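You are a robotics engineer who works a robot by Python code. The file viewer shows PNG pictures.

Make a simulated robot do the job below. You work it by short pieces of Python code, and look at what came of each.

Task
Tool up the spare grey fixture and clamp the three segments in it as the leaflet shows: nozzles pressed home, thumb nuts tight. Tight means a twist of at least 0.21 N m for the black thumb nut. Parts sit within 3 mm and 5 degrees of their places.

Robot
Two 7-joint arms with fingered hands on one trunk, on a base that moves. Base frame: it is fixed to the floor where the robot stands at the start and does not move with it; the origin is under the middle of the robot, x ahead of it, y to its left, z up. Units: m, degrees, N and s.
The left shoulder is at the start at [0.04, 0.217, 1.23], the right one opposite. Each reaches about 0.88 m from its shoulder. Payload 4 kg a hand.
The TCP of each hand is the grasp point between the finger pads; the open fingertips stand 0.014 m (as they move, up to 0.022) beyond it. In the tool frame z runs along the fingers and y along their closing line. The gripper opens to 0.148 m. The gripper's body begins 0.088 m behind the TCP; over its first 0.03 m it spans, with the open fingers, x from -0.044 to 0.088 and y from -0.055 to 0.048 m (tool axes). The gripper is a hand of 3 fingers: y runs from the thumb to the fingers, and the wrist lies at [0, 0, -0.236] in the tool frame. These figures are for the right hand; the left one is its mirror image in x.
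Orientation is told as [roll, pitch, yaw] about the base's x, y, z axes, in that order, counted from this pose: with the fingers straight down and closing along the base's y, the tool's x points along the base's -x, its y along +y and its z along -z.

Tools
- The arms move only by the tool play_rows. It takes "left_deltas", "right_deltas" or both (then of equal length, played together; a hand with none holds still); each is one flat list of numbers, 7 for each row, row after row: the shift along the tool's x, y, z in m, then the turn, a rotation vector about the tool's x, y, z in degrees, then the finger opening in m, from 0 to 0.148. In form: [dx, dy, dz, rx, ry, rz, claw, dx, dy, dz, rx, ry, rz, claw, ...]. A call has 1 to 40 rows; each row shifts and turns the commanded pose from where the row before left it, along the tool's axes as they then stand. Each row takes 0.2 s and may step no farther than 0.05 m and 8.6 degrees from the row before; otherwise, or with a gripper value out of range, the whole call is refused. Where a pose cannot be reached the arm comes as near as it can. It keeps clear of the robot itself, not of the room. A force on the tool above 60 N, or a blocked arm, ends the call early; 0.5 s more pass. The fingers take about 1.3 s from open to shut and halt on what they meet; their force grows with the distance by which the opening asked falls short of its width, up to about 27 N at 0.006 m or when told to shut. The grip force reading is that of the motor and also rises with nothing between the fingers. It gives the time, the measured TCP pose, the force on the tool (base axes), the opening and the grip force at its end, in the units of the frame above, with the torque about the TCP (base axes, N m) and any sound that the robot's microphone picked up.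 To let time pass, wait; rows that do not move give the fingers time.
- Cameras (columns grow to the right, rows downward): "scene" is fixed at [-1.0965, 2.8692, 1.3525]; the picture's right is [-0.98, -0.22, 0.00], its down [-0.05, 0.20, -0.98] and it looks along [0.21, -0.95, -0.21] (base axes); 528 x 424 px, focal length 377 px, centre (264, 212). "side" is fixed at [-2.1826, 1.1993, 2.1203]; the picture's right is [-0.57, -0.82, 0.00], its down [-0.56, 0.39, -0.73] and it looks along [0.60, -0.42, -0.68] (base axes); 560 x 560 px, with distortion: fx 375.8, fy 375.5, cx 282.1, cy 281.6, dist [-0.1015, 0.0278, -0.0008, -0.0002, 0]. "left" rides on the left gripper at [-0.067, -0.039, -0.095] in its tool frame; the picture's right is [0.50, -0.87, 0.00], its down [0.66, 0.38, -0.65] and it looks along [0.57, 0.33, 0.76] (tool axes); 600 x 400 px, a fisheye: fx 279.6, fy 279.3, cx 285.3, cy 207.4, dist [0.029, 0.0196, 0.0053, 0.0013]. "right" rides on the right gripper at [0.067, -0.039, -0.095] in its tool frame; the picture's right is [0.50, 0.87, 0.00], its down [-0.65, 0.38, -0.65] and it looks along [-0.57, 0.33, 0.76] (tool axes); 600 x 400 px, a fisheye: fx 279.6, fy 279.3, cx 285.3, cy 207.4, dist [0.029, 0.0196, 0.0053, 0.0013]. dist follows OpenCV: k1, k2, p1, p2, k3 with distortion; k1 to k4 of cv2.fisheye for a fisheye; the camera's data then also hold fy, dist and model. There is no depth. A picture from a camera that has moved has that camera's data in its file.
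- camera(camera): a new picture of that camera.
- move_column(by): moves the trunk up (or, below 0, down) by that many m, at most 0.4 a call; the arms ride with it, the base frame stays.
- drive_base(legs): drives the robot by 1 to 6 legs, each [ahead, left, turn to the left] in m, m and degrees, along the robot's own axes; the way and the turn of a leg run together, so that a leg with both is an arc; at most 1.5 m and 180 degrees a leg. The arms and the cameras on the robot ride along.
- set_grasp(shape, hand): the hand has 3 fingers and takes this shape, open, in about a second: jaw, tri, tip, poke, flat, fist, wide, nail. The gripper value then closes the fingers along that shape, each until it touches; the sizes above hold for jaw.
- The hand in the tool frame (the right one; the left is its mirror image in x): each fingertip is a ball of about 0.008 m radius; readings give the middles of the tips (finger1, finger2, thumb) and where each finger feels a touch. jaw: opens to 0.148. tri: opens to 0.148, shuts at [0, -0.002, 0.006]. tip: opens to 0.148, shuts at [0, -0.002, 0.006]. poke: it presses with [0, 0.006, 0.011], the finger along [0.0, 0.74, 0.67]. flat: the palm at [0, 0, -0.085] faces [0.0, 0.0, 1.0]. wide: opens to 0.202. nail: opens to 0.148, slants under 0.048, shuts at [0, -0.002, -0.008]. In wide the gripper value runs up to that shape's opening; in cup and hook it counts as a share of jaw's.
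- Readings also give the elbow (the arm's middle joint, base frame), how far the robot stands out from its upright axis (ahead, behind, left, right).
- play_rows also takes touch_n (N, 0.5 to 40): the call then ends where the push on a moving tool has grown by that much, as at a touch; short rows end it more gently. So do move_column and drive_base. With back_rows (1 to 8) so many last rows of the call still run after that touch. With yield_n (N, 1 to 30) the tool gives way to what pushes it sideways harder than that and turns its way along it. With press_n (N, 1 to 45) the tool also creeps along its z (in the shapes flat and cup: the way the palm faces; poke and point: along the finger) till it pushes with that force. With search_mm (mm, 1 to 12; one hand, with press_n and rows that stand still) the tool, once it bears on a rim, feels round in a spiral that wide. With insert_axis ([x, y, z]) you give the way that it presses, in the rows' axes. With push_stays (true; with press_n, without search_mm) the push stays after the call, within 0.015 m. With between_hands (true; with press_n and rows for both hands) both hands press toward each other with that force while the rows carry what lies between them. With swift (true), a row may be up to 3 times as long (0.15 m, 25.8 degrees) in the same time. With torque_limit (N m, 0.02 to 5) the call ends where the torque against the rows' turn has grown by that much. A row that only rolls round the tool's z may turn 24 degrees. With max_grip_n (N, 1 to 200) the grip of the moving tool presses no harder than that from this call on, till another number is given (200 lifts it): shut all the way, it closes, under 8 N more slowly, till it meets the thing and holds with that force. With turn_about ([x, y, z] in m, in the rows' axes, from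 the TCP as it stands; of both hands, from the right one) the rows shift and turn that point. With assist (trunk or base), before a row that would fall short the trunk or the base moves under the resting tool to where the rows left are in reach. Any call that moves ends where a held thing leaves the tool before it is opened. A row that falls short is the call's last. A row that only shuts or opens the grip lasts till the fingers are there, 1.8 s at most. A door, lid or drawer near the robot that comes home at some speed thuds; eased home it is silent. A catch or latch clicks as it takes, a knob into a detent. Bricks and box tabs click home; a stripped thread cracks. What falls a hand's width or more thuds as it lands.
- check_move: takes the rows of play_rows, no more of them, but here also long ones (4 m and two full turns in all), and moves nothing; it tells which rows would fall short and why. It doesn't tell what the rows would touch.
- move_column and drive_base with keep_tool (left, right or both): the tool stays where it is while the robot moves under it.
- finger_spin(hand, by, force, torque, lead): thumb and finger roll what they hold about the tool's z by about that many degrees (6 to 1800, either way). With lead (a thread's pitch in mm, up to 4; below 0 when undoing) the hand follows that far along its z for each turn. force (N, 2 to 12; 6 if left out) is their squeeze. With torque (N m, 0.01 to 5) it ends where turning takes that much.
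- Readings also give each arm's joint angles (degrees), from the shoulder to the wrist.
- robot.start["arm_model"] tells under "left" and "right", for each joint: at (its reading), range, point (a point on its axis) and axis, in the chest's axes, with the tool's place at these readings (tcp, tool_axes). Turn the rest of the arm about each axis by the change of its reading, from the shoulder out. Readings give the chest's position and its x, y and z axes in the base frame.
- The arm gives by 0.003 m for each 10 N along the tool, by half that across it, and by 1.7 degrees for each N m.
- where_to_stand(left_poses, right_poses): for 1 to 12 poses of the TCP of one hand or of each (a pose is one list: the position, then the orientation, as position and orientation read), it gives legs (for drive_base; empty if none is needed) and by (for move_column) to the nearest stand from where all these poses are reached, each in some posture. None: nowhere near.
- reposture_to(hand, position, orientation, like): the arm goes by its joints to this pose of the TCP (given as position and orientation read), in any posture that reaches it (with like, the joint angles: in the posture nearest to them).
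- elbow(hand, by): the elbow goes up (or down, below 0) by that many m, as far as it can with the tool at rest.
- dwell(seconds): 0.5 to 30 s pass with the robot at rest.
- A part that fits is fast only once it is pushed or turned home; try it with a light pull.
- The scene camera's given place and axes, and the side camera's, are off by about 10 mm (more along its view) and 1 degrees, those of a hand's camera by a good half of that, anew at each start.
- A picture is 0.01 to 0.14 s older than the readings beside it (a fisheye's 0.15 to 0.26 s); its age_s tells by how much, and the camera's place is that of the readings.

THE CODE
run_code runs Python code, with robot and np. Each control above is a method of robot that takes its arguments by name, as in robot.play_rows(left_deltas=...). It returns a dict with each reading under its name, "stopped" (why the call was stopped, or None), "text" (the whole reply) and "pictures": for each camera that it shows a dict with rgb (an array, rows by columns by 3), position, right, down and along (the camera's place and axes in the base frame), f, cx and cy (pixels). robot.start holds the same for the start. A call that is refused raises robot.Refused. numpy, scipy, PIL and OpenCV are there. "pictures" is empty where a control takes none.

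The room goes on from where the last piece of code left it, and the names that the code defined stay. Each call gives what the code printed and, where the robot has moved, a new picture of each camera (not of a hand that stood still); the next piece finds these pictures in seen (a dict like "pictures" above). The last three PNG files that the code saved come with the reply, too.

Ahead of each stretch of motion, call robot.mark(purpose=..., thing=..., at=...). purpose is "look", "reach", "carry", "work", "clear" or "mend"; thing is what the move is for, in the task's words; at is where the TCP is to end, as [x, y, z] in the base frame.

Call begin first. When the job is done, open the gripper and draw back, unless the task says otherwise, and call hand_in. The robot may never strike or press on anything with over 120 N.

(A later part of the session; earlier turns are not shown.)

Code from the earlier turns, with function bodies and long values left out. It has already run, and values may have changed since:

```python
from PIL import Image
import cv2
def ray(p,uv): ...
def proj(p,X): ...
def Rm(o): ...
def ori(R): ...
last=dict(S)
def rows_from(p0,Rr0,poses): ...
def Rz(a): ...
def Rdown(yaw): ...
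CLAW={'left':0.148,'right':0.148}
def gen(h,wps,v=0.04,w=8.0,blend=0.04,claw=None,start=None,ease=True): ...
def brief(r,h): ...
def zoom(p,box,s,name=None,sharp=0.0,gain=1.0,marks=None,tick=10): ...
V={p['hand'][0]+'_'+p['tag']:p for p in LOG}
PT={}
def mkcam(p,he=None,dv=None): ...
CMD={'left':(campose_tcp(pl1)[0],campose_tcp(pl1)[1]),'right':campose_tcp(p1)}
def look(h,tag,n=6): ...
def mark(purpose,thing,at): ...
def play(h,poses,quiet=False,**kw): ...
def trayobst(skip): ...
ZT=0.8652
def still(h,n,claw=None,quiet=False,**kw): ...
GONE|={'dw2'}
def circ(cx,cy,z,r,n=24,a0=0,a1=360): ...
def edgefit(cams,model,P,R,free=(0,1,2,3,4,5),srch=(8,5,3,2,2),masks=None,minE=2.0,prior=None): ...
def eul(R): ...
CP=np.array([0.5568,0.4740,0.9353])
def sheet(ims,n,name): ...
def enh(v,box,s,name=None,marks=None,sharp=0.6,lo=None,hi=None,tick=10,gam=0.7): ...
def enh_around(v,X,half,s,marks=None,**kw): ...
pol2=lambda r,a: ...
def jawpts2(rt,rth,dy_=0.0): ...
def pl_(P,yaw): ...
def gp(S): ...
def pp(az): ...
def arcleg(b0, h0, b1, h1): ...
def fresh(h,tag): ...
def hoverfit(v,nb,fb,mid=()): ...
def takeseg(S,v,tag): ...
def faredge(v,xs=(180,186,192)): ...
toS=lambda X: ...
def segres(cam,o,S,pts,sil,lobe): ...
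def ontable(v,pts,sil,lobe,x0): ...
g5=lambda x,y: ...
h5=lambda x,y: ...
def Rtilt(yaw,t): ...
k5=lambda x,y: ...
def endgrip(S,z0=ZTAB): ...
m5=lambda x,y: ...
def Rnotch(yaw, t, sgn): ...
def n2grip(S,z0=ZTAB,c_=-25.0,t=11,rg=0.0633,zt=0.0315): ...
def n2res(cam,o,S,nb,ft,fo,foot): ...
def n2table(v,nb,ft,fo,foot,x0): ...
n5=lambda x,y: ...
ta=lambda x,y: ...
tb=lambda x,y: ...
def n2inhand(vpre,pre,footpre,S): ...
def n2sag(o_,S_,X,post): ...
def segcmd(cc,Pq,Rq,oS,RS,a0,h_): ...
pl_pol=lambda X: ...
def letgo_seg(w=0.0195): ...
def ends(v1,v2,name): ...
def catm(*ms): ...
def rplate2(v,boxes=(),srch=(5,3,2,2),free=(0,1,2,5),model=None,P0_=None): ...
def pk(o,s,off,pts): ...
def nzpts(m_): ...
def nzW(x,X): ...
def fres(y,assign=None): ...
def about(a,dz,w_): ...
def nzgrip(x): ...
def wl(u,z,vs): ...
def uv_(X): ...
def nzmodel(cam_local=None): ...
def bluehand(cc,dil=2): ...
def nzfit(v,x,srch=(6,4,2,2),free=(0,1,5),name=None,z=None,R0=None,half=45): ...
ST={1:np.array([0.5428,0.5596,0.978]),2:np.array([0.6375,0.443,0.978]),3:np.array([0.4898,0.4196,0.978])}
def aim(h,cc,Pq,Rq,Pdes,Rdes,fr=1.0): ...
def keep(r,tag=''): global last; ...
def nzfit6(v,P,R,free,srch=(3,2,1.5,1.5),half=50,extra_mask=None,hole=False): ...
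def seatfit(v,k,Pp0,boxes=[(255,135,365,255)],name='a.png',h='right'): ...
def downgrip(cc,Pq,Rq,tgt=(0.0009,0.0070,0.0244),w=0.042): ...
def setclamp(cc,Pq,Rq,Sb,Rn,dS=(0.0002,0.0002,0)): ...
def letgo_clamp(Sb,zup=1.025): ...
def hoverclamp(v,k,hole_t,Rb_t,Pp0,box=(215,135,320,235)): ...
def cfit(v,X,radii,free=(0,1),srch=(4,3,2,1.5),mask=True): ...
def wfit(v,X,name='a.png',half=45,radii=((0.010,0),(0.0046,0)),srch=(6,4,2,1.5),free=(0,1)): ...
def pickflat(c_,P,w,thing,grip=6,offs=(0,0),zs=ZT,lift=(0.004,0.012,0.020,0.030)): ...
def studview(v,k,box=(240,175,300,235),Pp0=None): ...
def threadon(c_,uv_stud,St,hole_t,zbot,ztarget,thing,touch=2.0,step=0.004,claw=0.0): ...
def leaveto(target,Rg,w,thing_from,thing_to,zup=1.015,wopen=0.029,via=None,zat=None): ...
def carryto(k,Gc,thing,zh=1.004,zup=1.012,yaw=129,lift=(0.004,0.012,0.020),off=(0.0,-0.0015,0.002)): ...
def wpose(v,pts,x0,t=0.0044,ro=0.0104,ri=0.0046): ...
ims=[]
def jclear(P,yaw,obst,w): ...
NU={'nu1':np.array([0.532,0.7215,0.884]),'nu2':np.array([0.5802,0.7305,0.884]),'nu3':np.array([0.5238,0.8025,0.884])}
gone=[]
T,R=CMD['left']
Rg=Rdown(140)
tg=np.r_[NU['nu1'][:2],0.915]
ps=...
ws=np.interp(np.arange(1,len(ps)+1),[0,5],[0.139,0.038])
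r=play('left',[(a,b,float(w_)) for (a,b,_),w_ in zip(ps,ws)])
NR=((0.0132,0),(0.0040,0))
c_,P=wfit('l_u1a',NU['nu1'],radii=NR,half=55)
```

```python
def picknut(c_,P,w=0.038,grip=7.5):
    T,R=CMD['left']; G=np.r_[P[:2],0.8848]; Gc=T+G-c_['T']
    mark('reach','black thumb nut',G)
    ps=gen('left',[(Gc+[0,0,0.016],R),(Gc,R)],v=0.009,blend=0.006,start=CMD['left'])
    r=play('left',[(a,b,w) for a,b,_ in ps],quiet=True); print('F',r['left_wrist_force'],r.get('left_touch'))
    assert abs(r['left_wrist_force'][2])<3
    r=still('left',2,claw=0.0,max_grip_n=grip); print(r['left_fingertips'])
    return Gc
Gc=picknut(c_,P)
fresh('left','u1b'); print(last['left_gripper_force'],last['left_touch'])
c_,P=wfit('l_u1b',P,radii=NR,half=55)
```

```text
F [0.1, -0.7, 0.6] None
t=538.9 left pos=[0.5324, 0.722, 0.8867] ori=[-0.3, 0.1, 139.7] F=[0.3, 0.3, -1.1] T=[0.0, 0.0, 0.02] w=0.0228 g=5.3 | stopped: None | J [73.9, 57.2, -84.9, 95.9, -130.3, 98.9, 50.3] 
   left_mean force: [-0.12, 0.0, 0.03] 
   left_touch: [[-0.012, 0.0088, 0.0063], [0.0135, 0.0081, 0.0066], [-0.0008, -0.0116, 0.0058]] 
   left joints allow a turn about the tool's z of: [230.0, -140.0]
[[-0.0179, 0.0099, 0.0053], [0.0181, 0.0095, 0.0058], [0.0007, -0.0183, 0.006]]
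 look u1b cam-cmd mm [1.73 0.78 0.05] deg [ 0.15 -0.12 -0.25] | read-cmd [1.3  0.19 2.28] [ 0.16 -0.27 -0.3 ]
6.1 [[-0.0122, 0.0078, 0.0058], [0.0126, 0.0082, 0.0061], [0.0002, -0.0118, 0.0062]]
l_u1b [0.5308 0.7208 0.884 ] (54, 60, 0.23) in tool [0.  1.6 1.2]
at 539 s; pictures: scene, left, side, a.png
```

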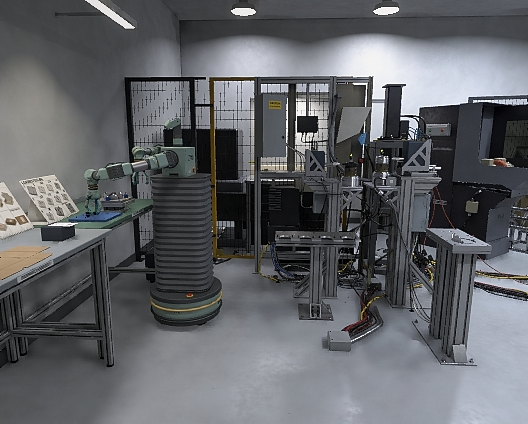

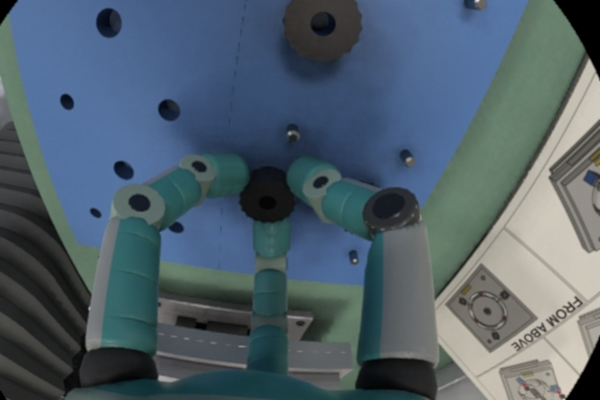

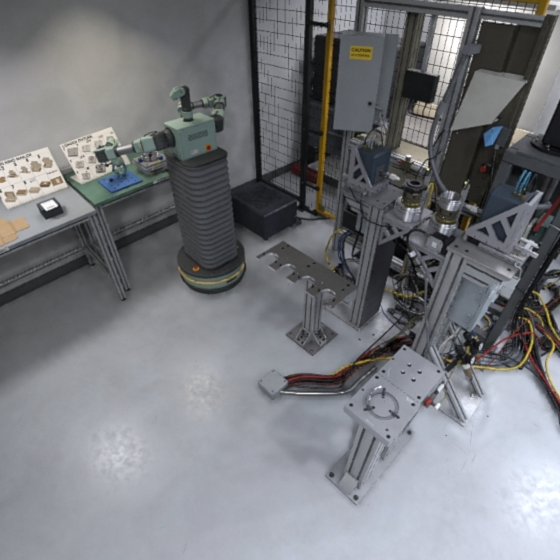

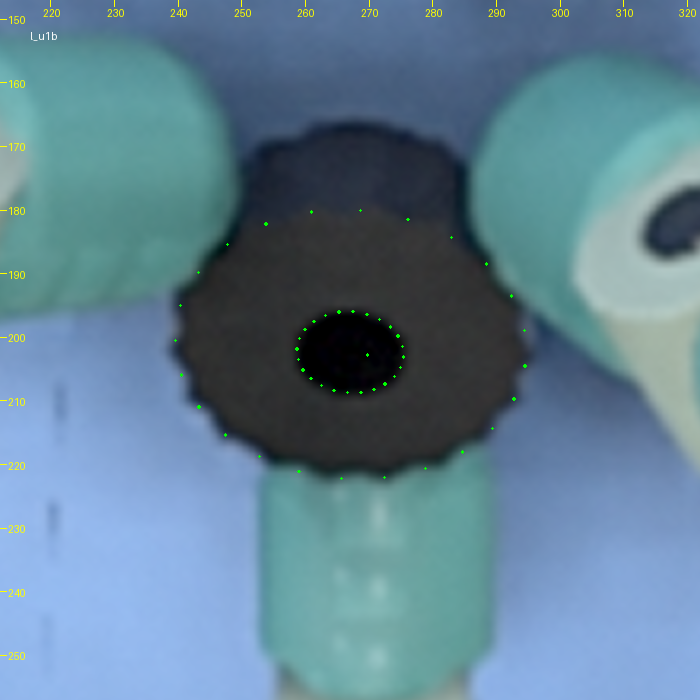

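```python
nut_t=c_['RT'].T@(P-c_['T'])
def carrynut(k,Gc,nut_t,yaw=135,off=(0,0,0),zup=1.028):
    R=CMD['left'][1]; y0=ori(R)[2]; Rh=Rdown(yaw); Th=ST[k]+[0,0,0.020]-Rh@(nut_t+[0,0,0.0188])+off
    ps=[(Gc+[0,0,z],R,0.0) for z in(0.005,0.016)]
    wps=[(Gc+[0,-0.003,0.07],R),(np.r_[Gc[0]*0.8+Th[0]*0.2,0.655,zup],Rdown((y0+yaw)/2)),(Th*[1,1,0]+[0,0.03,zup],Rh),(Th,Rh)]
    if Gc[1]<0.75: wps=[(np.r_[Gc[0],Gc[1]-0.01,zup],Rdown(y0*0.7+yaw*0.3))]+wps[2:]
    ps+=[(a,b,0.0) for a,b,_ in gen('left',wps,v=0.036,blend=[0.05]*(len(wps)-2)+[0.02],start=ps[-1][:2])]
    mark('carry','black thumb nut',(ST[k][0],ST[k][1],0.997))
    return ps
ps=carrynut(3,Gc,nut_t,off=np.array([-0.0012,-0.002,0]))
for p in ps: print(np.round(p[0],4),np.round(ori(p[1]),1))
r=play('left',ps)
fresh('left','u1c')
def nutview(v,k,nut_t):
    c_,Pp,Rp=rplate2(v,boxes=[(236,160,300,228)],P0_=CP,srch=(6,4,3,2,2))
    a={1:90,2:330,3:210}[k]; Sb=Pp+Rp@np.r_[pol2(0.0867,a),0]; St=Sb+[0,0,0.0424]
    M=catm(circ(0,0,0,0.0132,60),circ(0,0,0,0.004,24),circ(0,0,-0.0102,0.0132,20,ori(c_['RT'])[2]-35-40,ori(c_['RT'])[2]-35+40))
    Pn,Rn_,q=edgefit([c_],M,c_['T']+c_['RT']@nut_t,np.eye(3),free=(0,1),srch=(4,3,2),masks=[bluehand(c_)])
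    Pn2,Rn2,q2=edgefit([c_],M,Pn,Rn_,free=(0,1,3,4),srch=(2,2),masks=[bluehand(c_)])
    print('nut in tool',np.round(c_['RT'].T@(Pn-c_['T'])*1000,1),q,'tilt',eul(Rn2),q2)
    print('stud top',np.round(St,4),'in tool',np.round(c_['RT'].T@(St-c_['T'])*1000,1),'px',np.round(proj(c_,St),1))
    mk=np.r_[circ(*St,0.003,12)[0],[St],M[0][::2]@Rn2.T+Pn2]
    enh(v,(225,125,315,230),10,'a.png',marks=proj(c_,mk),gam=0.5)
    return c_,Pp,Rp,St,Pn,Rn2
c_,Pp,Rp,St,Pn,Rn2=nutview('l_u1c',3,nut_t)
```

```text
[0.531  0.7217 0.8895] [  0.   0. 140.]
[0.531  0.7217 0.9005] [  0.   0. 140.]
[0.531  0.7204 0.9175] [  0.    0.  139.8]
[0.531  0.7177 0.9514] [  0.    0.  139.4]
[0.531  0.7148 0.9853] [  0.   0. 139.]
[0.5291 0.7005 1.0154] [  0.    0.  138.5]
[0.5244 0.6699 1.0277] [  0.    0.  137.9]
[0.5192 0.6363 1.028 ] [  0.    0.  137.5]
[0.5139 0.6027 1.028 ] [  0.   0. 137.]
[0.5086 0.5691 1.028 ] [  0.    0.  136.6]
[0.5033 0.5355 1.028 ] [  0.    0.  136.2]
[0.4981 0.5019 1.028 ] [  0.    0.  135.7]
[0.4928 0.4683 1.028 ] [  0.    0.  135.3]
[0.4897 0.4349 1.0234] [  0.   0. 135.]
[0.4897 0.4188 1.018 ] [  0.   0. 135.]
t=543.8 left pos=[0.4899, 0.4188, 1.0165] ori=[-0.1, -0.4, 134.9] F=[-0.4, 0.6, -0.7] T=[0.03, -0.01, 0.01] w=0.0227 g=7.2 | stopped: None | J [86.7, 24.1, -79.8, 116.7, -131.9, 123.6, 86.2] 
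   left_touch: [[-0.0121, 0.0095, 0.0068], [0.0118, 0.0081, 0.0053], [0.0003, -0.0122, 0.0058]] 
   left joints allow a turn about the tool's z of: [270.0, -110.0]
 look u1c cam-cmd mm [0.94 0.55 0.16] deg [ 0.32  0.15 -0.23] | read-cmd [ 0.18  0.15 -1.58] [ 0.35  0.21 -0.1 ]
plate [-0.3  0.2  0.9] [0.   0.   8.81] (107, 145, 0.39)
nut in tool [-0.3  1.7  1.2] (59, 73, 0.33) tilt [0.19 0.49 0.  ] (61, 74, 0.33)
stud top [0.489  0.4199 0.9786] in tool [-1.2  0.2 39. ] px [271.7 158.2]
at 544 s; pictures: scene, left, side, a.png
```

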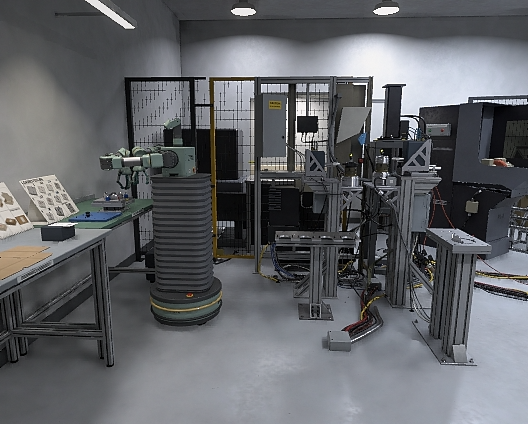

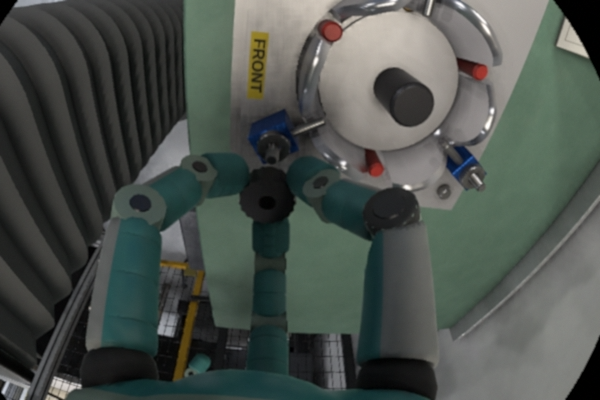

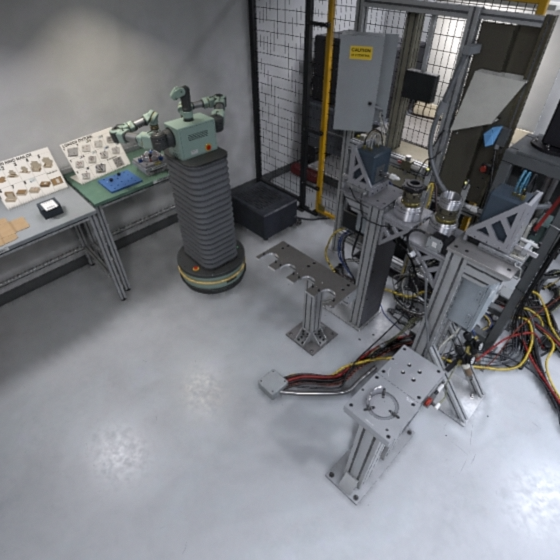

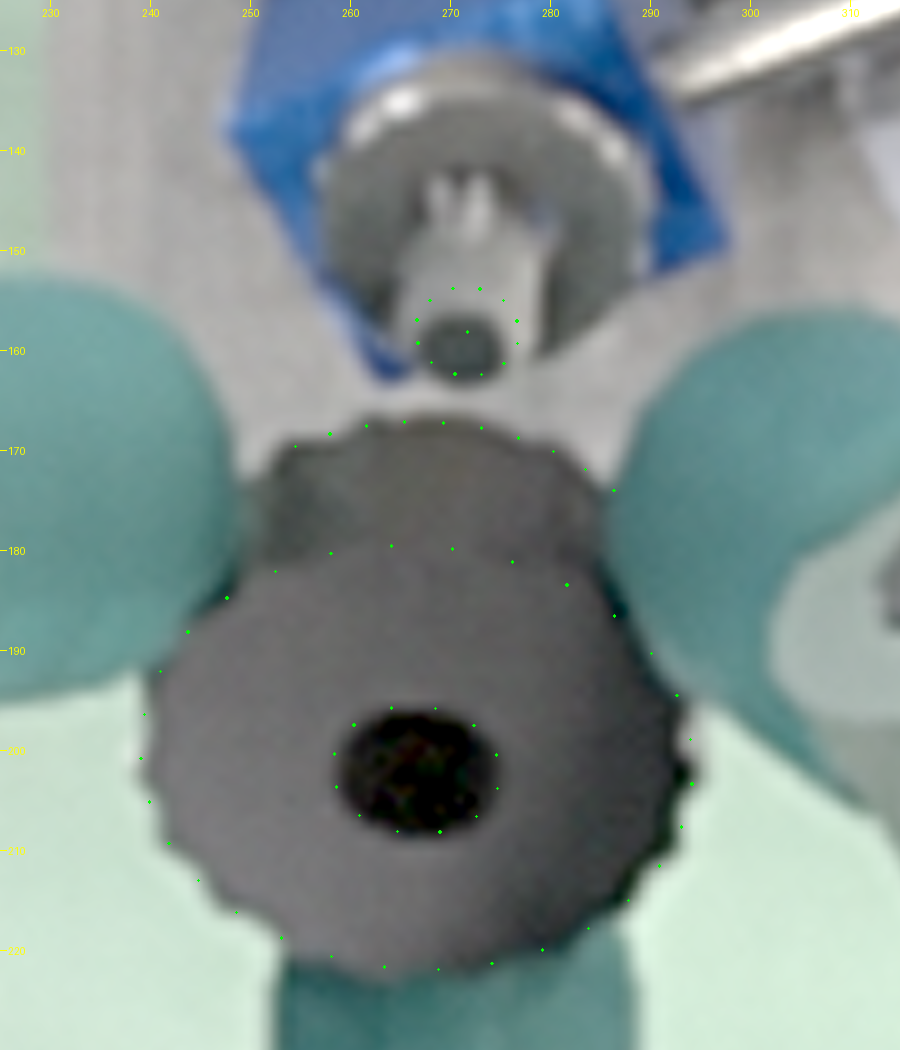

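```python
nt=c_['RT'].T@(Pn-c_['T'])
r,dd=threadon(c_,(271.1,159.7),St+[0,0,0.0003],nt[:2],nt[2]+0.0188,St[2]-0.012,'black thumb nut',touch=3.0,step=0.003)
fresh('left','u1d'); print(last['left_mean force'],last['left_touch'])
def nutstate(v,k,nt=None,name='a.png',zg=None):
    c_,Pp,Rp=rplate2(v,boxes=[(236,160,300,228)],P0_=CP,srch=(6,4,3,2,2))
    a={1:90,2:330,3:210}[k]; Sb=Pp+Rp@np.r_[pol2(0.0867,a),0]
    M=catm(circ(0,0,0,0.0132,60),circ(0,0,0,0.004,24))
    X0=c_['T']+c_['RT']@nt if zg is None else Sb+[0,0,zg]
    Pn,Rn_,q=edgefit([c_],M,X0,np.eye(3),free=(0,1),srch=(8,5,3,2),masks=[bluehand(c_)])
    uv=proj(c_,Pn); d=ray(c_,uv); t=((Sb-c_['position'])[:2]@d[:2])/(d[:2]@d[:2]); X=c_['position']+t*d
    print('nut top (on axis) above plate %.1f mm, lateral miss %.1f mm'%((X[2]-Pp[2])*1000,np.linalg.norm((X-Sb)[:2])*1000),'| assumed-z offset',np.round((Pn-Sb)*1000,1),'in tool',np.round(c_['RT'].T@(X-c_['T'])*1000,1),q)
    enh(v,(215,120,325,240),8,name,marks=proj(c_,M[0][::2]+Pn),gam=0.5)
    return c_,Pp,Sb,X
c_,Pp,Sb,X=nutstate('l_u1d',3,nt)
```

```text
stud-hole mm [  0.3   1.1 -18.7]
t=547.1 left pos=[0.4896, 0.4196, 0.9904] ori=[-0.1, -0.4, 134.9] F=[-0.6, 1.2, 1.2] T=[0.0, 0.0, -0.01] w=0.0231 g=7.2 | stopped: stopped in row 6 (left hand): the force on the tool changed by as much as was asked; the commanded pose now lies on the row's line, as far along as the tool got | J [83.8, 24.6, -81.5, 116.9, -134.2, 121.4, 86.8] 
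   left_touch: [[-0.0118, 0.009, 0.0057], [0.0126, 0.0074, 0.0054], [0.0002, -0.0127, 0.0061]] 
   left joints allow a turn about the tool's z of: [270.0, -110.0] 
   stopped in row 6 (left hand): the force on the tool changed by as much as was asked; the commanded pose now lies on the row's line, as far along as the tool got
sunk 0.0133 of 0.0163
 look u1d cam-cmd mm [0.95 0.57 1.06] deg [ 0.21  0.18 -0.11] | read-cmd [-0.5  -0.39  0.4 ] [ 0.35  0.21 -0.1 ]
[-0.97, 0.21, 0.83] [[-0.0119, 0.0095, 0.0061], [0.0118, 0.0081, 0.0051], [-0.0003, -0.0115, 0.0064]]
plate [-0.5 -0.1  0.3] [0.   0.   9.04] (81, 134, 0.37)
nut top (on axis) above plate 54.5 mm, lateral miss 0.4 mm | assumed-z offset [-0.3 -0.8 53.6] in tool [-0.6  1.7  0.3] (42, 57, 0.35)
at 548 s; pictures: scene, left, side, a.png
```

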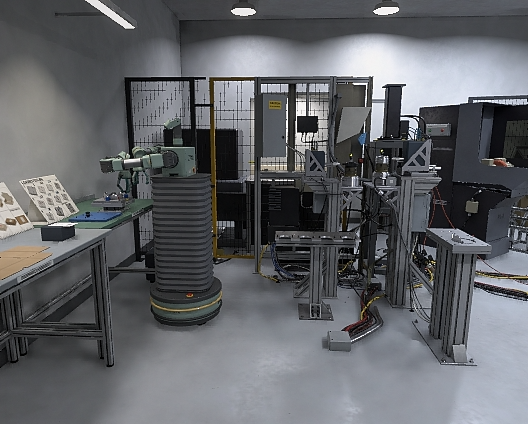

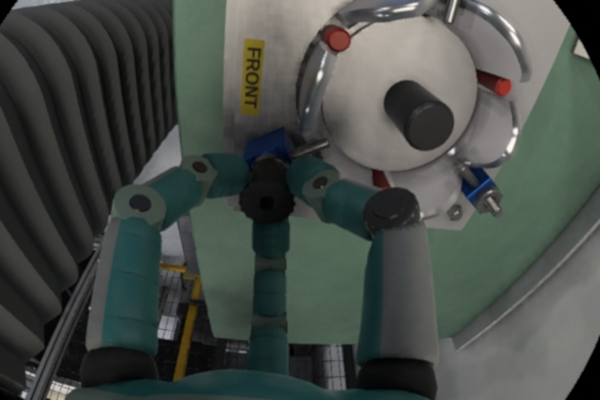

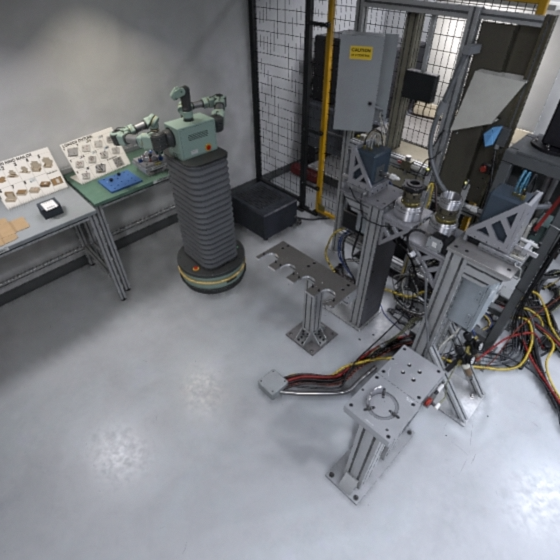

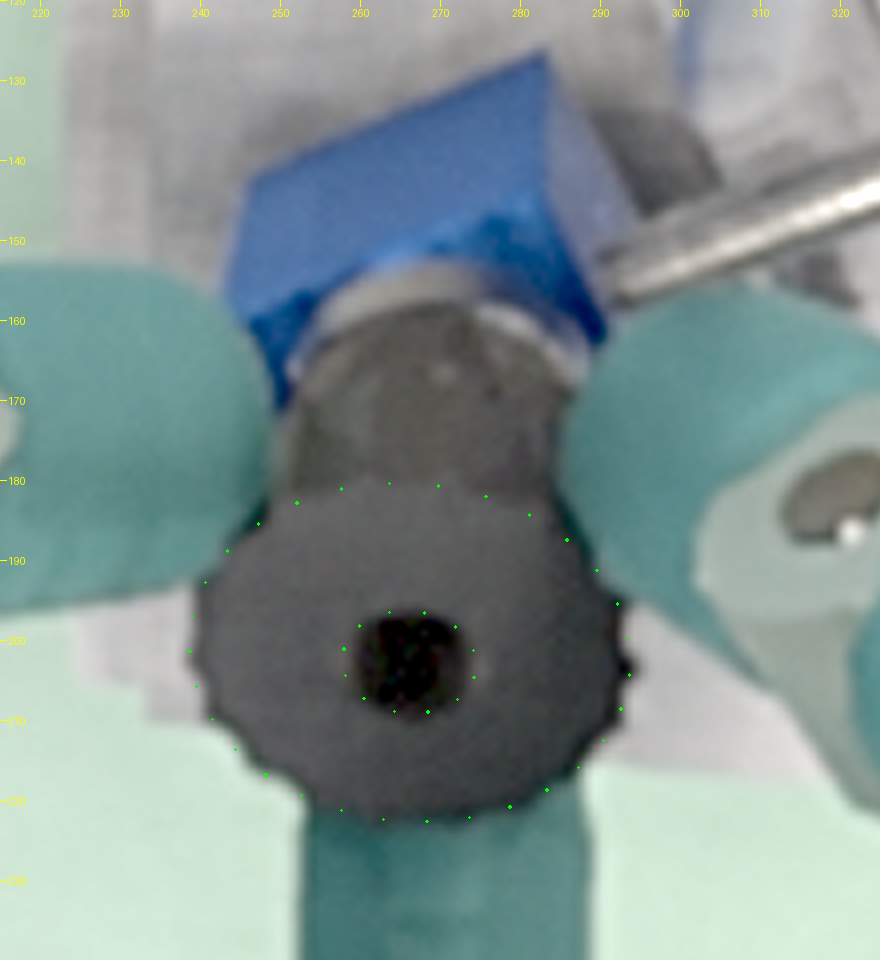

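```python
mark('work','black thumb nut',(ST[3][0],ST[3][1],0.983))
z0=last['left_position'][2]
r=keep(robot.finger_spin(hand='left',by=720,lead=1.25,force=6,torque=0.26))
print('\n'.join(l for l in r['text'].split('\n') if not l.startswith(('right','chest','trunk','robot x','stands'))))
CMD['left']=(CMD['left'][0]+[0,0,r['left_position'][2]-z0],CMD['left'][1]); CLAW['left']=r['left_gripper_width']
fresh('left','u1e')
c_,Pp,Sb,X=nutstate('l_u1e',3,nt)
```

```text
time_s: 587.2
left_position: [0.4888, 0.4177, 0.9877]
left_orientation: [0.8, -0.2, -45.2]
left_wrist_force: [0.3, -0.2, -0.1]
left_mean force: [-0.16, 0.14, 0.09]
left_ft_torque: [-0.02, 0.06, 0.0]
left_gripper_width: 0.0306
left_gripper_force: 0.2
left_shape: tip
left_fingertips: [[-0.021, 0.0132, 0.0065], [0.0212, 0.0122, 0.0056], [-0.001, -0.0244, 0.0069]]
left_joint angles: [104.9, 22.7, -108.5, 118.0, -109.6, 86.6, -76.0]
left_elbow: [0.4221, 0.6796, 1.3041]
fingers rolled: 720.0
strokes: 5
 look u1e cam-cmd mm [-1.25 -1.91 -0.11] deg [ -0.98  -0.48 179.91] | read-cmd [-1.2  -2.19  0.5 ] [ -1.11  -0.66 179.8 ]
plate [ 0.8 -0.2  0.8] [0.   0.   8.98] (79, 123, 0.36)
nut top (on axis) above plate 50.0 mm, lateral miss 0.3 mm | assumed-z offset [-0.3 -0.1 50.1] in tool [0.  0.7 1.3] (36, 71, 0.57)
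at 588 s; pictures: scene, left, side, a.png
```

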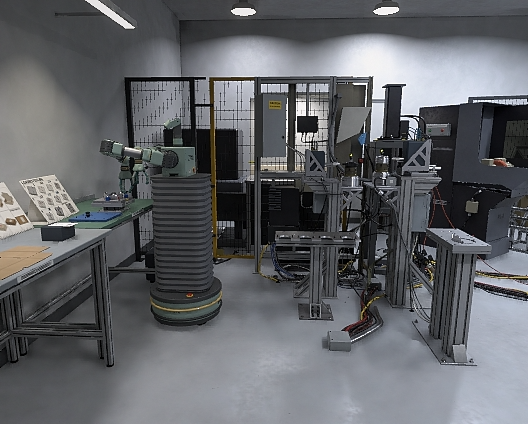

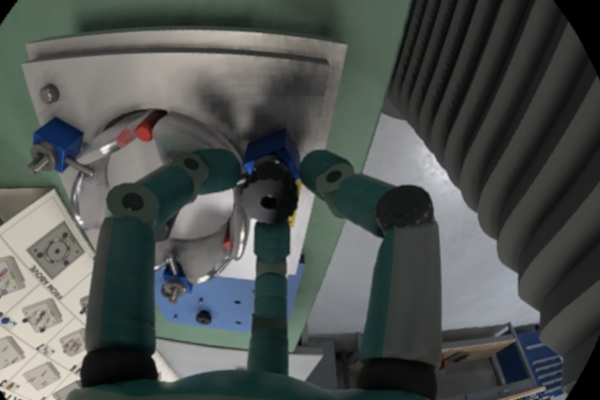

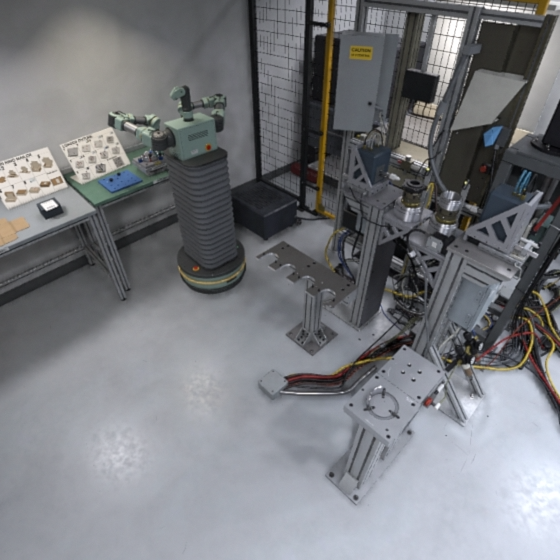

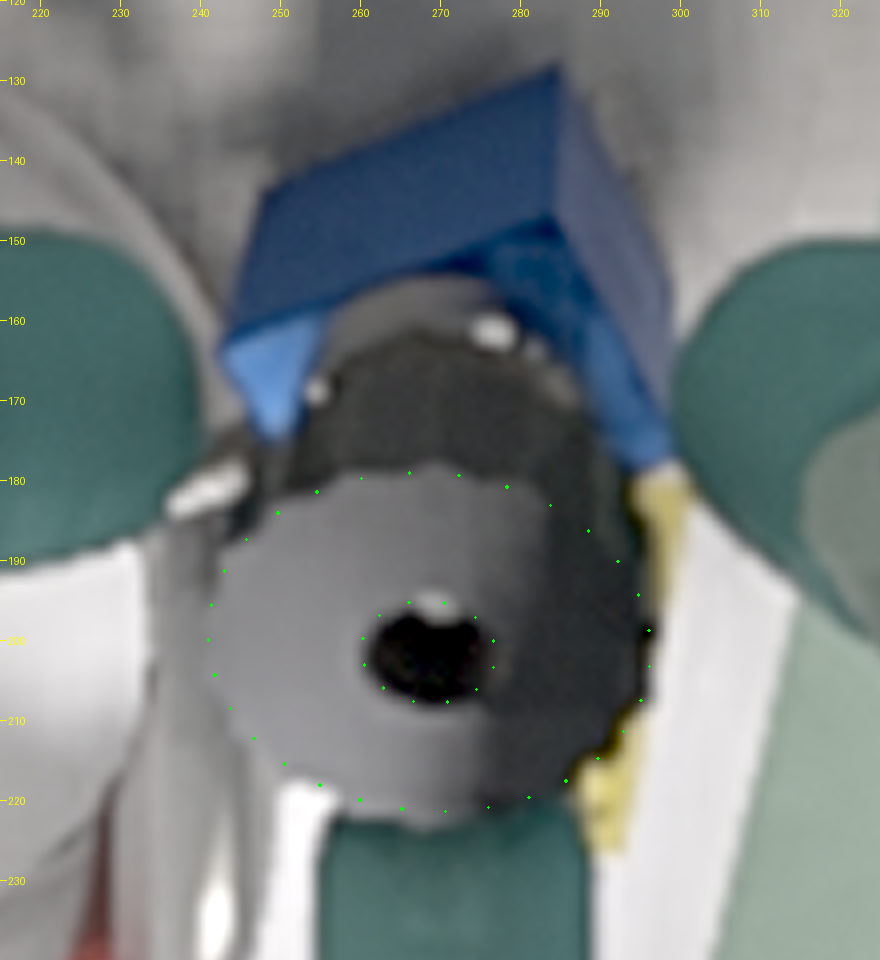

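```python
def spin(by,lead,torque,force=6):
    r=keep(robot.finger_spin(hand='left',by=by,lead=lead,force=force,torque=torque))
    print('\n'.join(l for l in r['text'].split('\n') if not l.startswith(('right','chest','trunk','robot x','stands','left_shape','left_elbow'))))
    CMD['left']=(np.array(r['left_position']),Rm(r['left_orientation'])); CLAW['left']=r['left_gripper_width']
    return r
r=spin(1080,1.8,0.26)
fresh('left','u1f')
c_,Pp,Sb,X=nutstate('l_u1f',3,zg=0.047)
```

```text
time_s: 661.8
left_position: [0.4884, 0.4184, 0.9816]
left_orientation: [0.5, -0.3, -19.6]
left_wrist_force: [-0.1, 0.4, -0.3]
left_mean force: [-0.2, -0.11, 0.43]
left_ft_torque: [-0.02, 0.01, -0.01]
left_gripper_width: 0.0309
left_gripper_force: 0.1
left_fingertips: [[-0.0209, 0.0124, 0.0063], [0.0201, 0.0108, 0.006], [0.0004, -0.0228, 0.0067]]
left_joint angles: [103.4, 22.9, -107.9, 117.8, -111.0, 87.5, -50.8]
fingers rolled: 866.0
strokes: 8
stopped: the twist at the wrist rose to the torque asked for
 look u1f cam-cmd mm [ 0.55  0.65 -0.19] deg [-0.08  0.    0.05] | read-cmd [0. 0. 0.] [0. 0. 0.]
plate [-0.2 -0.7  0.8] [0.   0.   8.92] (77, 116, 0.39)
nut top (on axis) above plate 48.3 mm, lateral miss 0.5 mm | assumed-z offset [-1.1  0.6 47. ] in tool [-0.2 -0.2 -2.8] (43, 72, 0.42)
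at 662 s; pictures: scene, left, side, a.png
```

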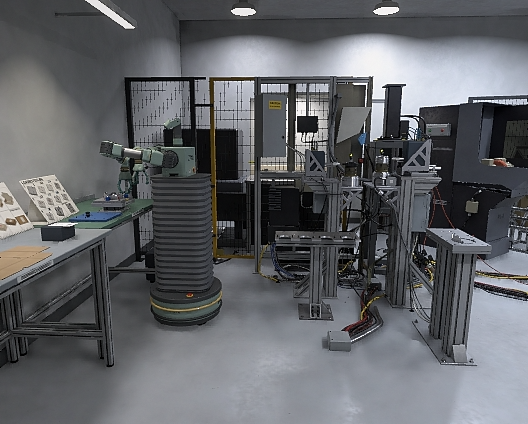

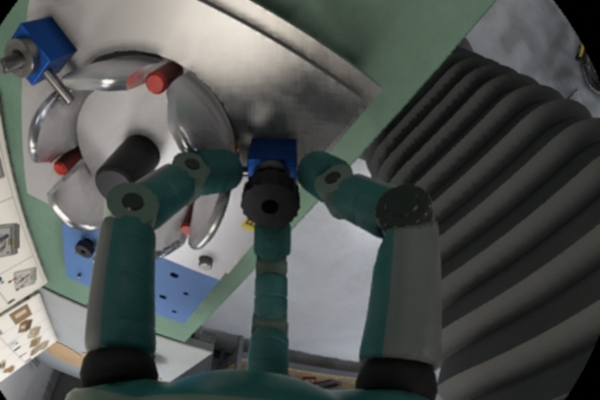

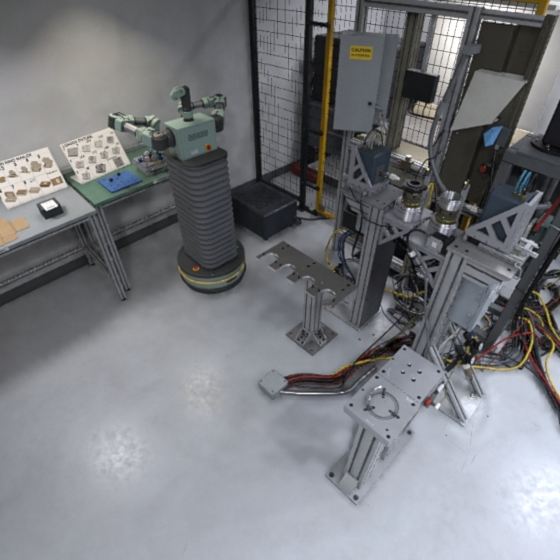

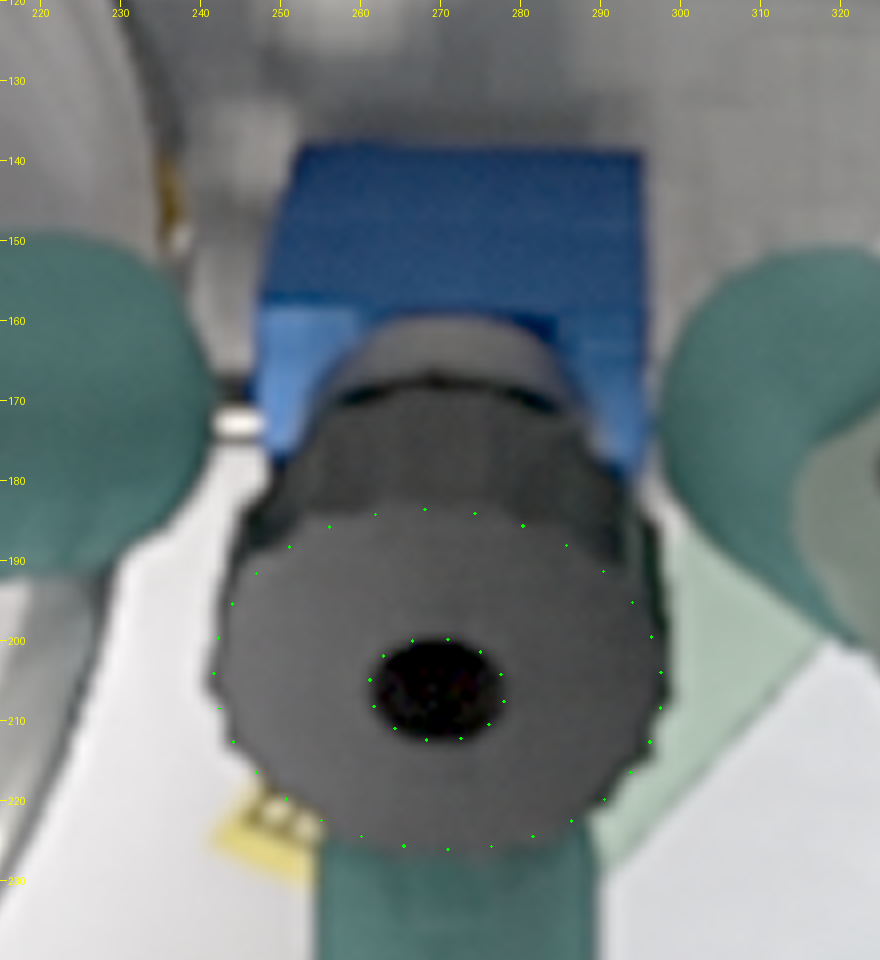

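```python
look('right','park4',n=10)
cr=mkcam(V['r_park4'])
c2,Pp2,Rp2=rplate2('r_park4',boxes=[],P0_=CP,srch=(4,3,2,2))
Sb2=Pp2+Rp2@np.r_[pol2(0.0867,210),0]
mk=np.r_[circ(*(Sb2+[0,0,0.0463]),0.0132,16)[0],circ(*(Sb2+[0,0,0.0275]),0.0104,12)[0]]
im,o=enh_around('r_park4',Sb2+[0,0,0.028],30,12,gam=0.5); im2,o=enh_around('r_park4',Sb2+[0,0,0.028],30,12,marks=mk,gam=0.5)
sheet([im,im2],2,'a.png')
cc,Pp_,Sb_,Rn_,Pq_,Rq_=seatfit('l_u1f',3,Pp,boxes=[(236,130,300,228)],name='b.png')
```

```text
look park4 cam-cmd mm [ 1.02 -0.01  2.28] deg [ 0.03 -0.13  0.19] | read-cmd [ 0.8 -1.2  3.6] [0.07 0.07 0.2 ]
plate [-1.9 -2.9  1.7] [0.   0.   9.08] (44, 92, 0.85)
plate [-0.2 -0.7  0.8] [0.   0.   8.93] (76, 117, 0.39)
 on plate [-0.1  0.6  0. ] [0.   0.   1.89] (111, 157, 0.28)
 free [-0.1  0.9 -1. ] [-1.21  0.26  1.65] (112, 162, 0.24) in tool [ 0.4  0.  45.4]
at 662 s; pictures: a.png, b.png
```

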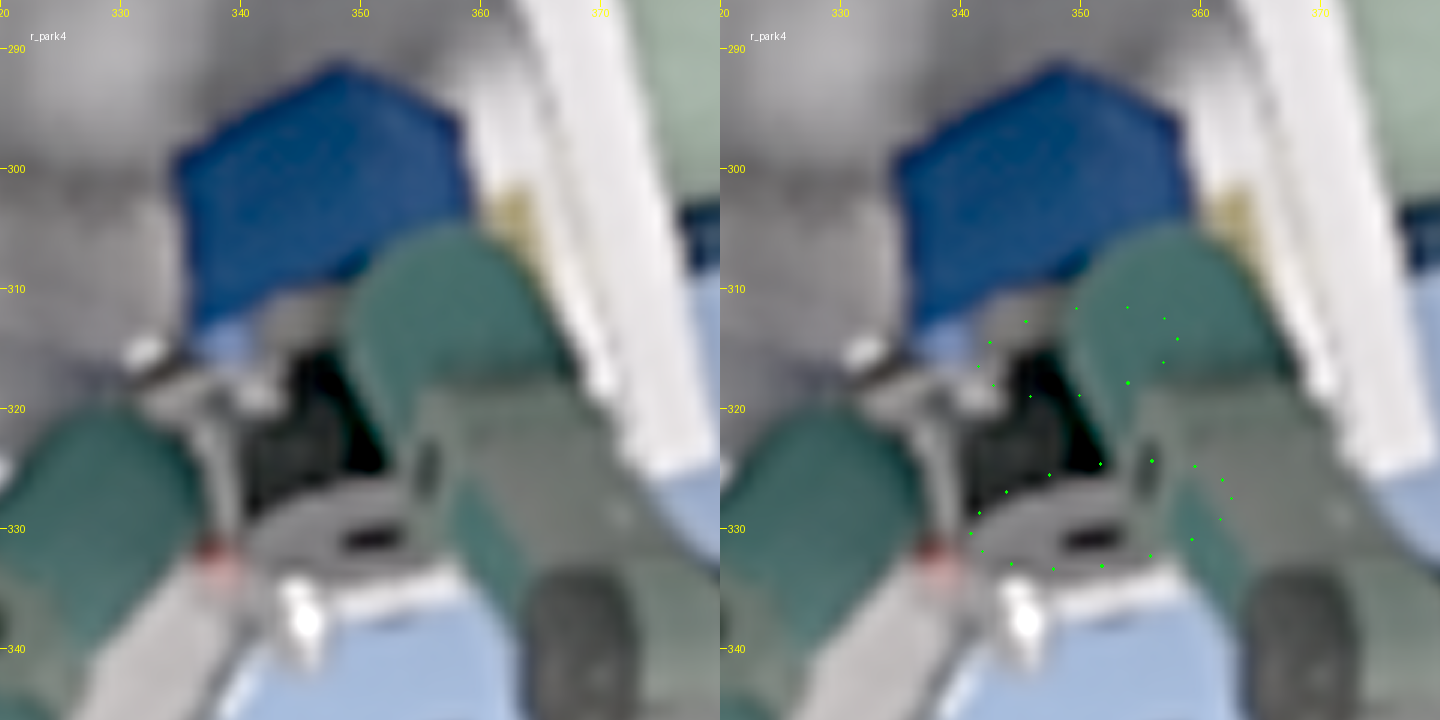

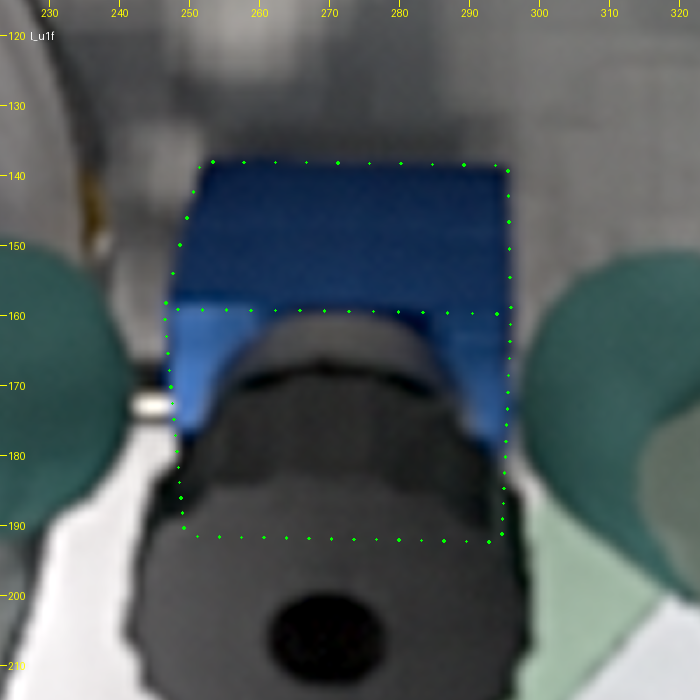

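```python
def ftmean(h='left',n=12):
    Ts=[]
    for i in range(n):
        r=robot.camera(camera=h); Ts.append(r.get(h+'_ft_torque',[np.nan]*3))
    Ts=np.array(Ts); return Ts.mean(0),Ts.std(0)
print(ftmean())
T,R=CMD['left']; T1=T+[0,0,0.0028]
mark('work','black thumb nut',T1)
r=play('left',[(T1,R,0.0309)],quiet=True)
r=still('left',2,claw=0.0,max_grip_n=25)
fresh('left','u1g'); base=ftmean(); print(base,last['left_mean force'])
r=play('left',[(T1,Rz(-1.5*k)@R,0.0) for k in range(1,21)],torque_limit=0.24)
print(ftmean())
fresh('left','u1h'); print(ftmean(),last['left_mean force'])
ims=[]
for v in('l_u1g','l_u1h'):
    c_=mkcam(V[v]); g=np.linspace(-0.02,0.02,600); U_,V_=np.meshgrid(g,-g)
    c2,Pp2,Rp2=rplate2(v,boxes=[(236,160,300,228)],P0_=CP,srch=(6,4,3,2,2)); S_=Pp2+Rp2@np.r_[pol2(0.0867,210),0.0473]
    uv=proj(c_,np.c_[U_.ravel(),V_.ravel(),np.zeros(U_.size)]@Rp2.T+S_).astype(np.float32).reshape(600,600,2)
    ims.append(Image.fromarray(np.clip((cv2.remap(c_['f32'],uv[...,0],uv[...,1],cv2.INTER_CUBIC).clip(0)/200)**0.5*255,0,255).astype(np.uint8)))
sheet(ims,2,'a.png')
```

```text
(array([nan, nan, nan]), array([nan, nan, nan]))
t=664.5 left pos=[0.489, 0.4187, 0.9844] ori=[0.4, -0.4, -19.6] F=[0.2, -2.4, 0.1] T=[-0.05, -0.01, 0.05] w=0.0235 g=18.2 | stopped: None | J [103.6, 23.0, -107.7, 118.0, -110.8, 87.6, -50.8] 
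   left_mean force: [-0.04, -1.09, 0.09] 
   left_touch: [[-0.0125, 0.008, 0.0049], [0.0113, 0.0072, 0.0051], [0.0001, -0.0138, 0.005]] 
   left joints allow a turn about the tool's z of: [120.0, -260.0]
 look u1g cam-cmd mm [-0.51 -0.55 -0.57] deg [-0.13 -0.04  0.08] | read-cmd [0.6 0.5 0. ] [-0.13 -0.06 -0.  ]
(array([nan, nan, nan]), array([nan, nan, nan])) [0.24, -2.61, 0.21]
t=668.6 left pos=[0.4883, 0.4195, 0.9828] ori=[0.5, -0.5, -35.6] F=[-1.2, -0.9, 0.3] T=[-0.06, 0.02, 0.29] w=0.0235 g=25.2 | stopped: stopped in row 12 (left hand): the torque grew by the amount asked; the commanded pose is now the measured one | J [104.8, 22.8, -109.2, 118.1, -109.7, 85.6, -66.2] 
   left_touch: [[-0.0119, 0.0087, 0.0052], [0.0125, 0.0056, 0.0046], [0.0, -0.0141, 0.0043]] 
   left joints allow a turn about the tool's z of: [110.0, -280.0] 
   stopped in row 12 (left hand): the torque grew by the amount asked; the commanded pose is now the measured one
(array([nan, nan, nan]), array([nan, nan, nan]))
 look u1h cam-cmd mm [0.38 0.66 1.61] deg [0.21 0.17 0.17] | read-cmd [0. 0. 0.] [-0.02  0.14  0.1 ]
(array([nan, nan, nan]), array([nan, nan, nan])) [-0.94, -0.96, 0.64]
plate [ 0.4 -0.9  1.3] [0.   0.   8.97] (78, 121, 0.38)
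plate [0.1 0.3 0.7] [0.   0.   9.02] (81, 124, 0.39)
at 669 s; pictures: scene, left, side, a.png
```

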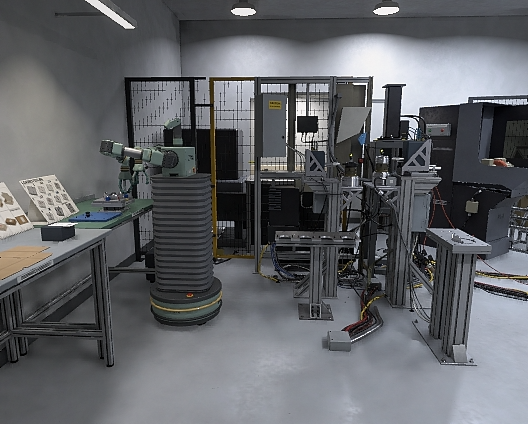

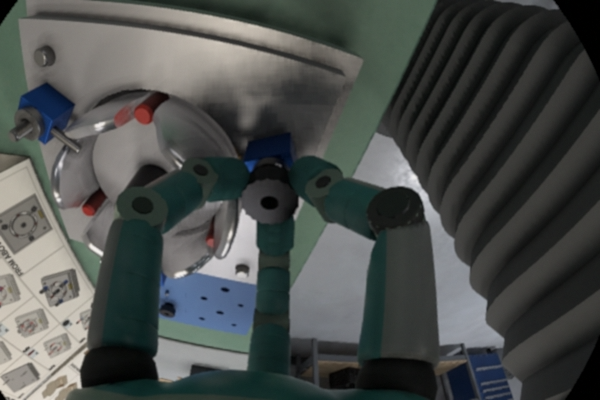

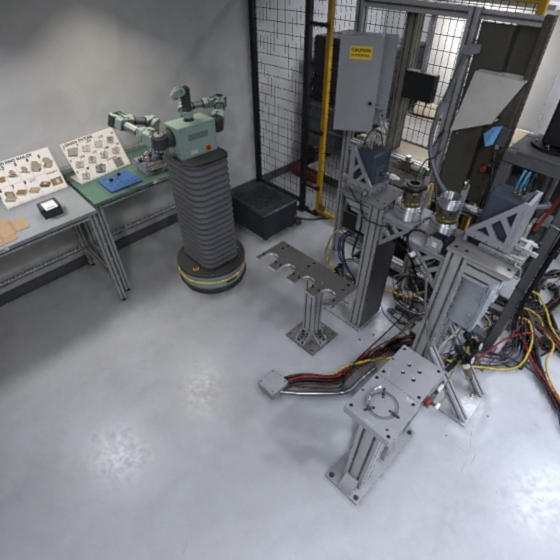

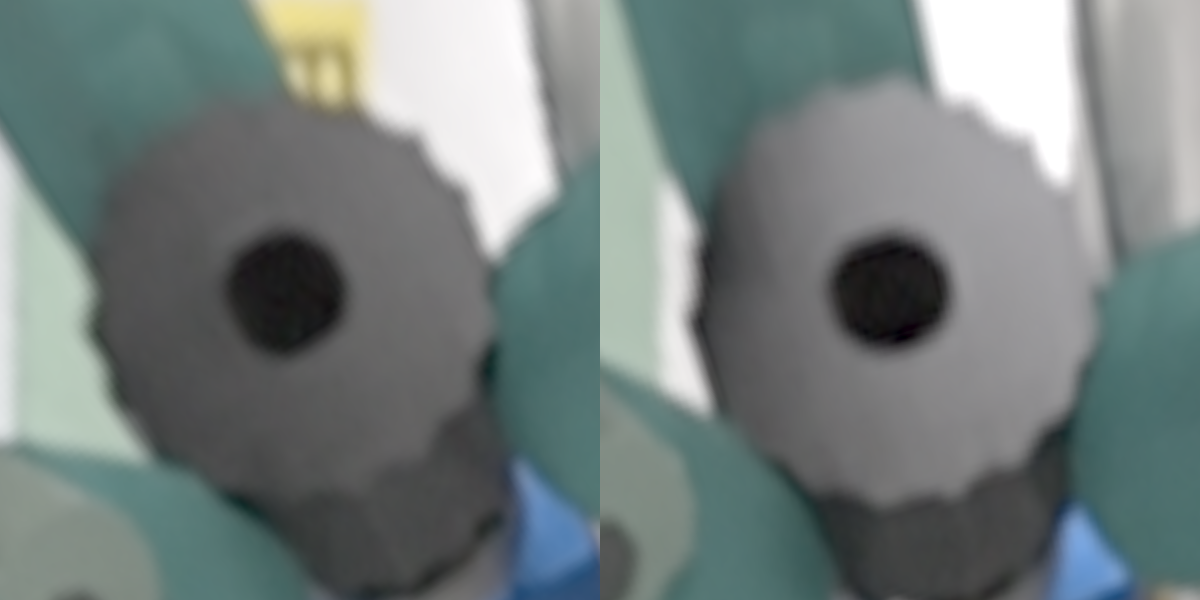

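```python
print(last['left_ft_torque'])
def nutnext(k,yaw,zup=1.02):
    T,R=CMD['left']; y0=ori(R)[2]; Rg=Rdown(yaw); tg=np.r_[NU[k][:2],0.915]
    mark('clear','black thumb nut',(T[0],T[1],T[2]+0.018))
    play('left',[(T+[0,0,0.0003],R,0.038),(T+[0,0,0.004],R,0.038),(T+[0,0,0.016],R,0.038)],quiet=True)
    mark('reach','black thumb nut',(tg[0],tg[1],0.885))
    ed_=np.array([tg[0]*0.85+T[0]*0.15,0.68,zup]); f_=lambda s:Rdown(y0+(yaw-y0)*s)
    wps=[(np.r_[T[:2],zup],f_(0.05)),((np.r_[T[:2],zup]+ed_)/2,f_(0.38)),(ed_,f_(0.7)),(tg+[0,0,0.035],f_(0.96)),(tg,Rg)]
    ps=gen('left',wps,v=0.038,w=8.4,blend=[0.018,0.04,0.05,0.03],start=CMD['left'])
    _c=robot.check_move(left_deltas=rows_from(*CMD['left'],ps)); assert 'every row is in reach' in _c['text'],_c['text']
    print(len(ps),'rows; min z over fixture',min(p[0][2] for p in ps[2:] if p[0][1]<0.63))
    return play('left',[(a,b,0.038) for a,b,_ in ps])
GONE.add('nu1')
r=nutnext('nu2',112)
fresh('left','u2a')
c_,P=wfit('l_u2a',NU['nu2'],radii=NR,half=55)
look('right','park5',n=10)
im,o=enh_around('r_park5',Sb2+[0,0,0.028],30,12,gam=0.5); im.save('b.png')
```

```text
[-0.01, 0.01, 0.31]
19 rows; min z over fixture 1.02
t=677.1 left pos=[0.5836, 0.7297, 0.9161] ori=[-0.3, -0.1, 111.6] F=[-0.7, 0.7, 0.2] T=[-0.01, 0.03, 0.03] w=0.0384 g=0.0 | stopped: None | J [91.8, 50.1, -106.6, 83.4, -113.5, 89.1, 20.1] 
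   left joints allow a turn about the tool's z of: [190.0, -160.0]
 look u2a cam-cmd mm [ 3.38 -0.23  0.78] deg [ 0.05 -0.24 -0.56] | read-cmd [ 3.5 -0.9  1.1] [ 0.2  -0.24 -0.4 ]
l_u2a [0.5792 0.7308 0.884 ] (70, 80, 0.18) in tool [-1.6  2.7 31.5]
 look park5 cam-cmd mm [-0.18  1.12  2.33] deg [-0.08 -0.1   0.22] | read-cmd [1.  0.6 3.4] [0.  0.  0.2]
at 678 s; pictures: scene, left, side, a.png, b.png
```

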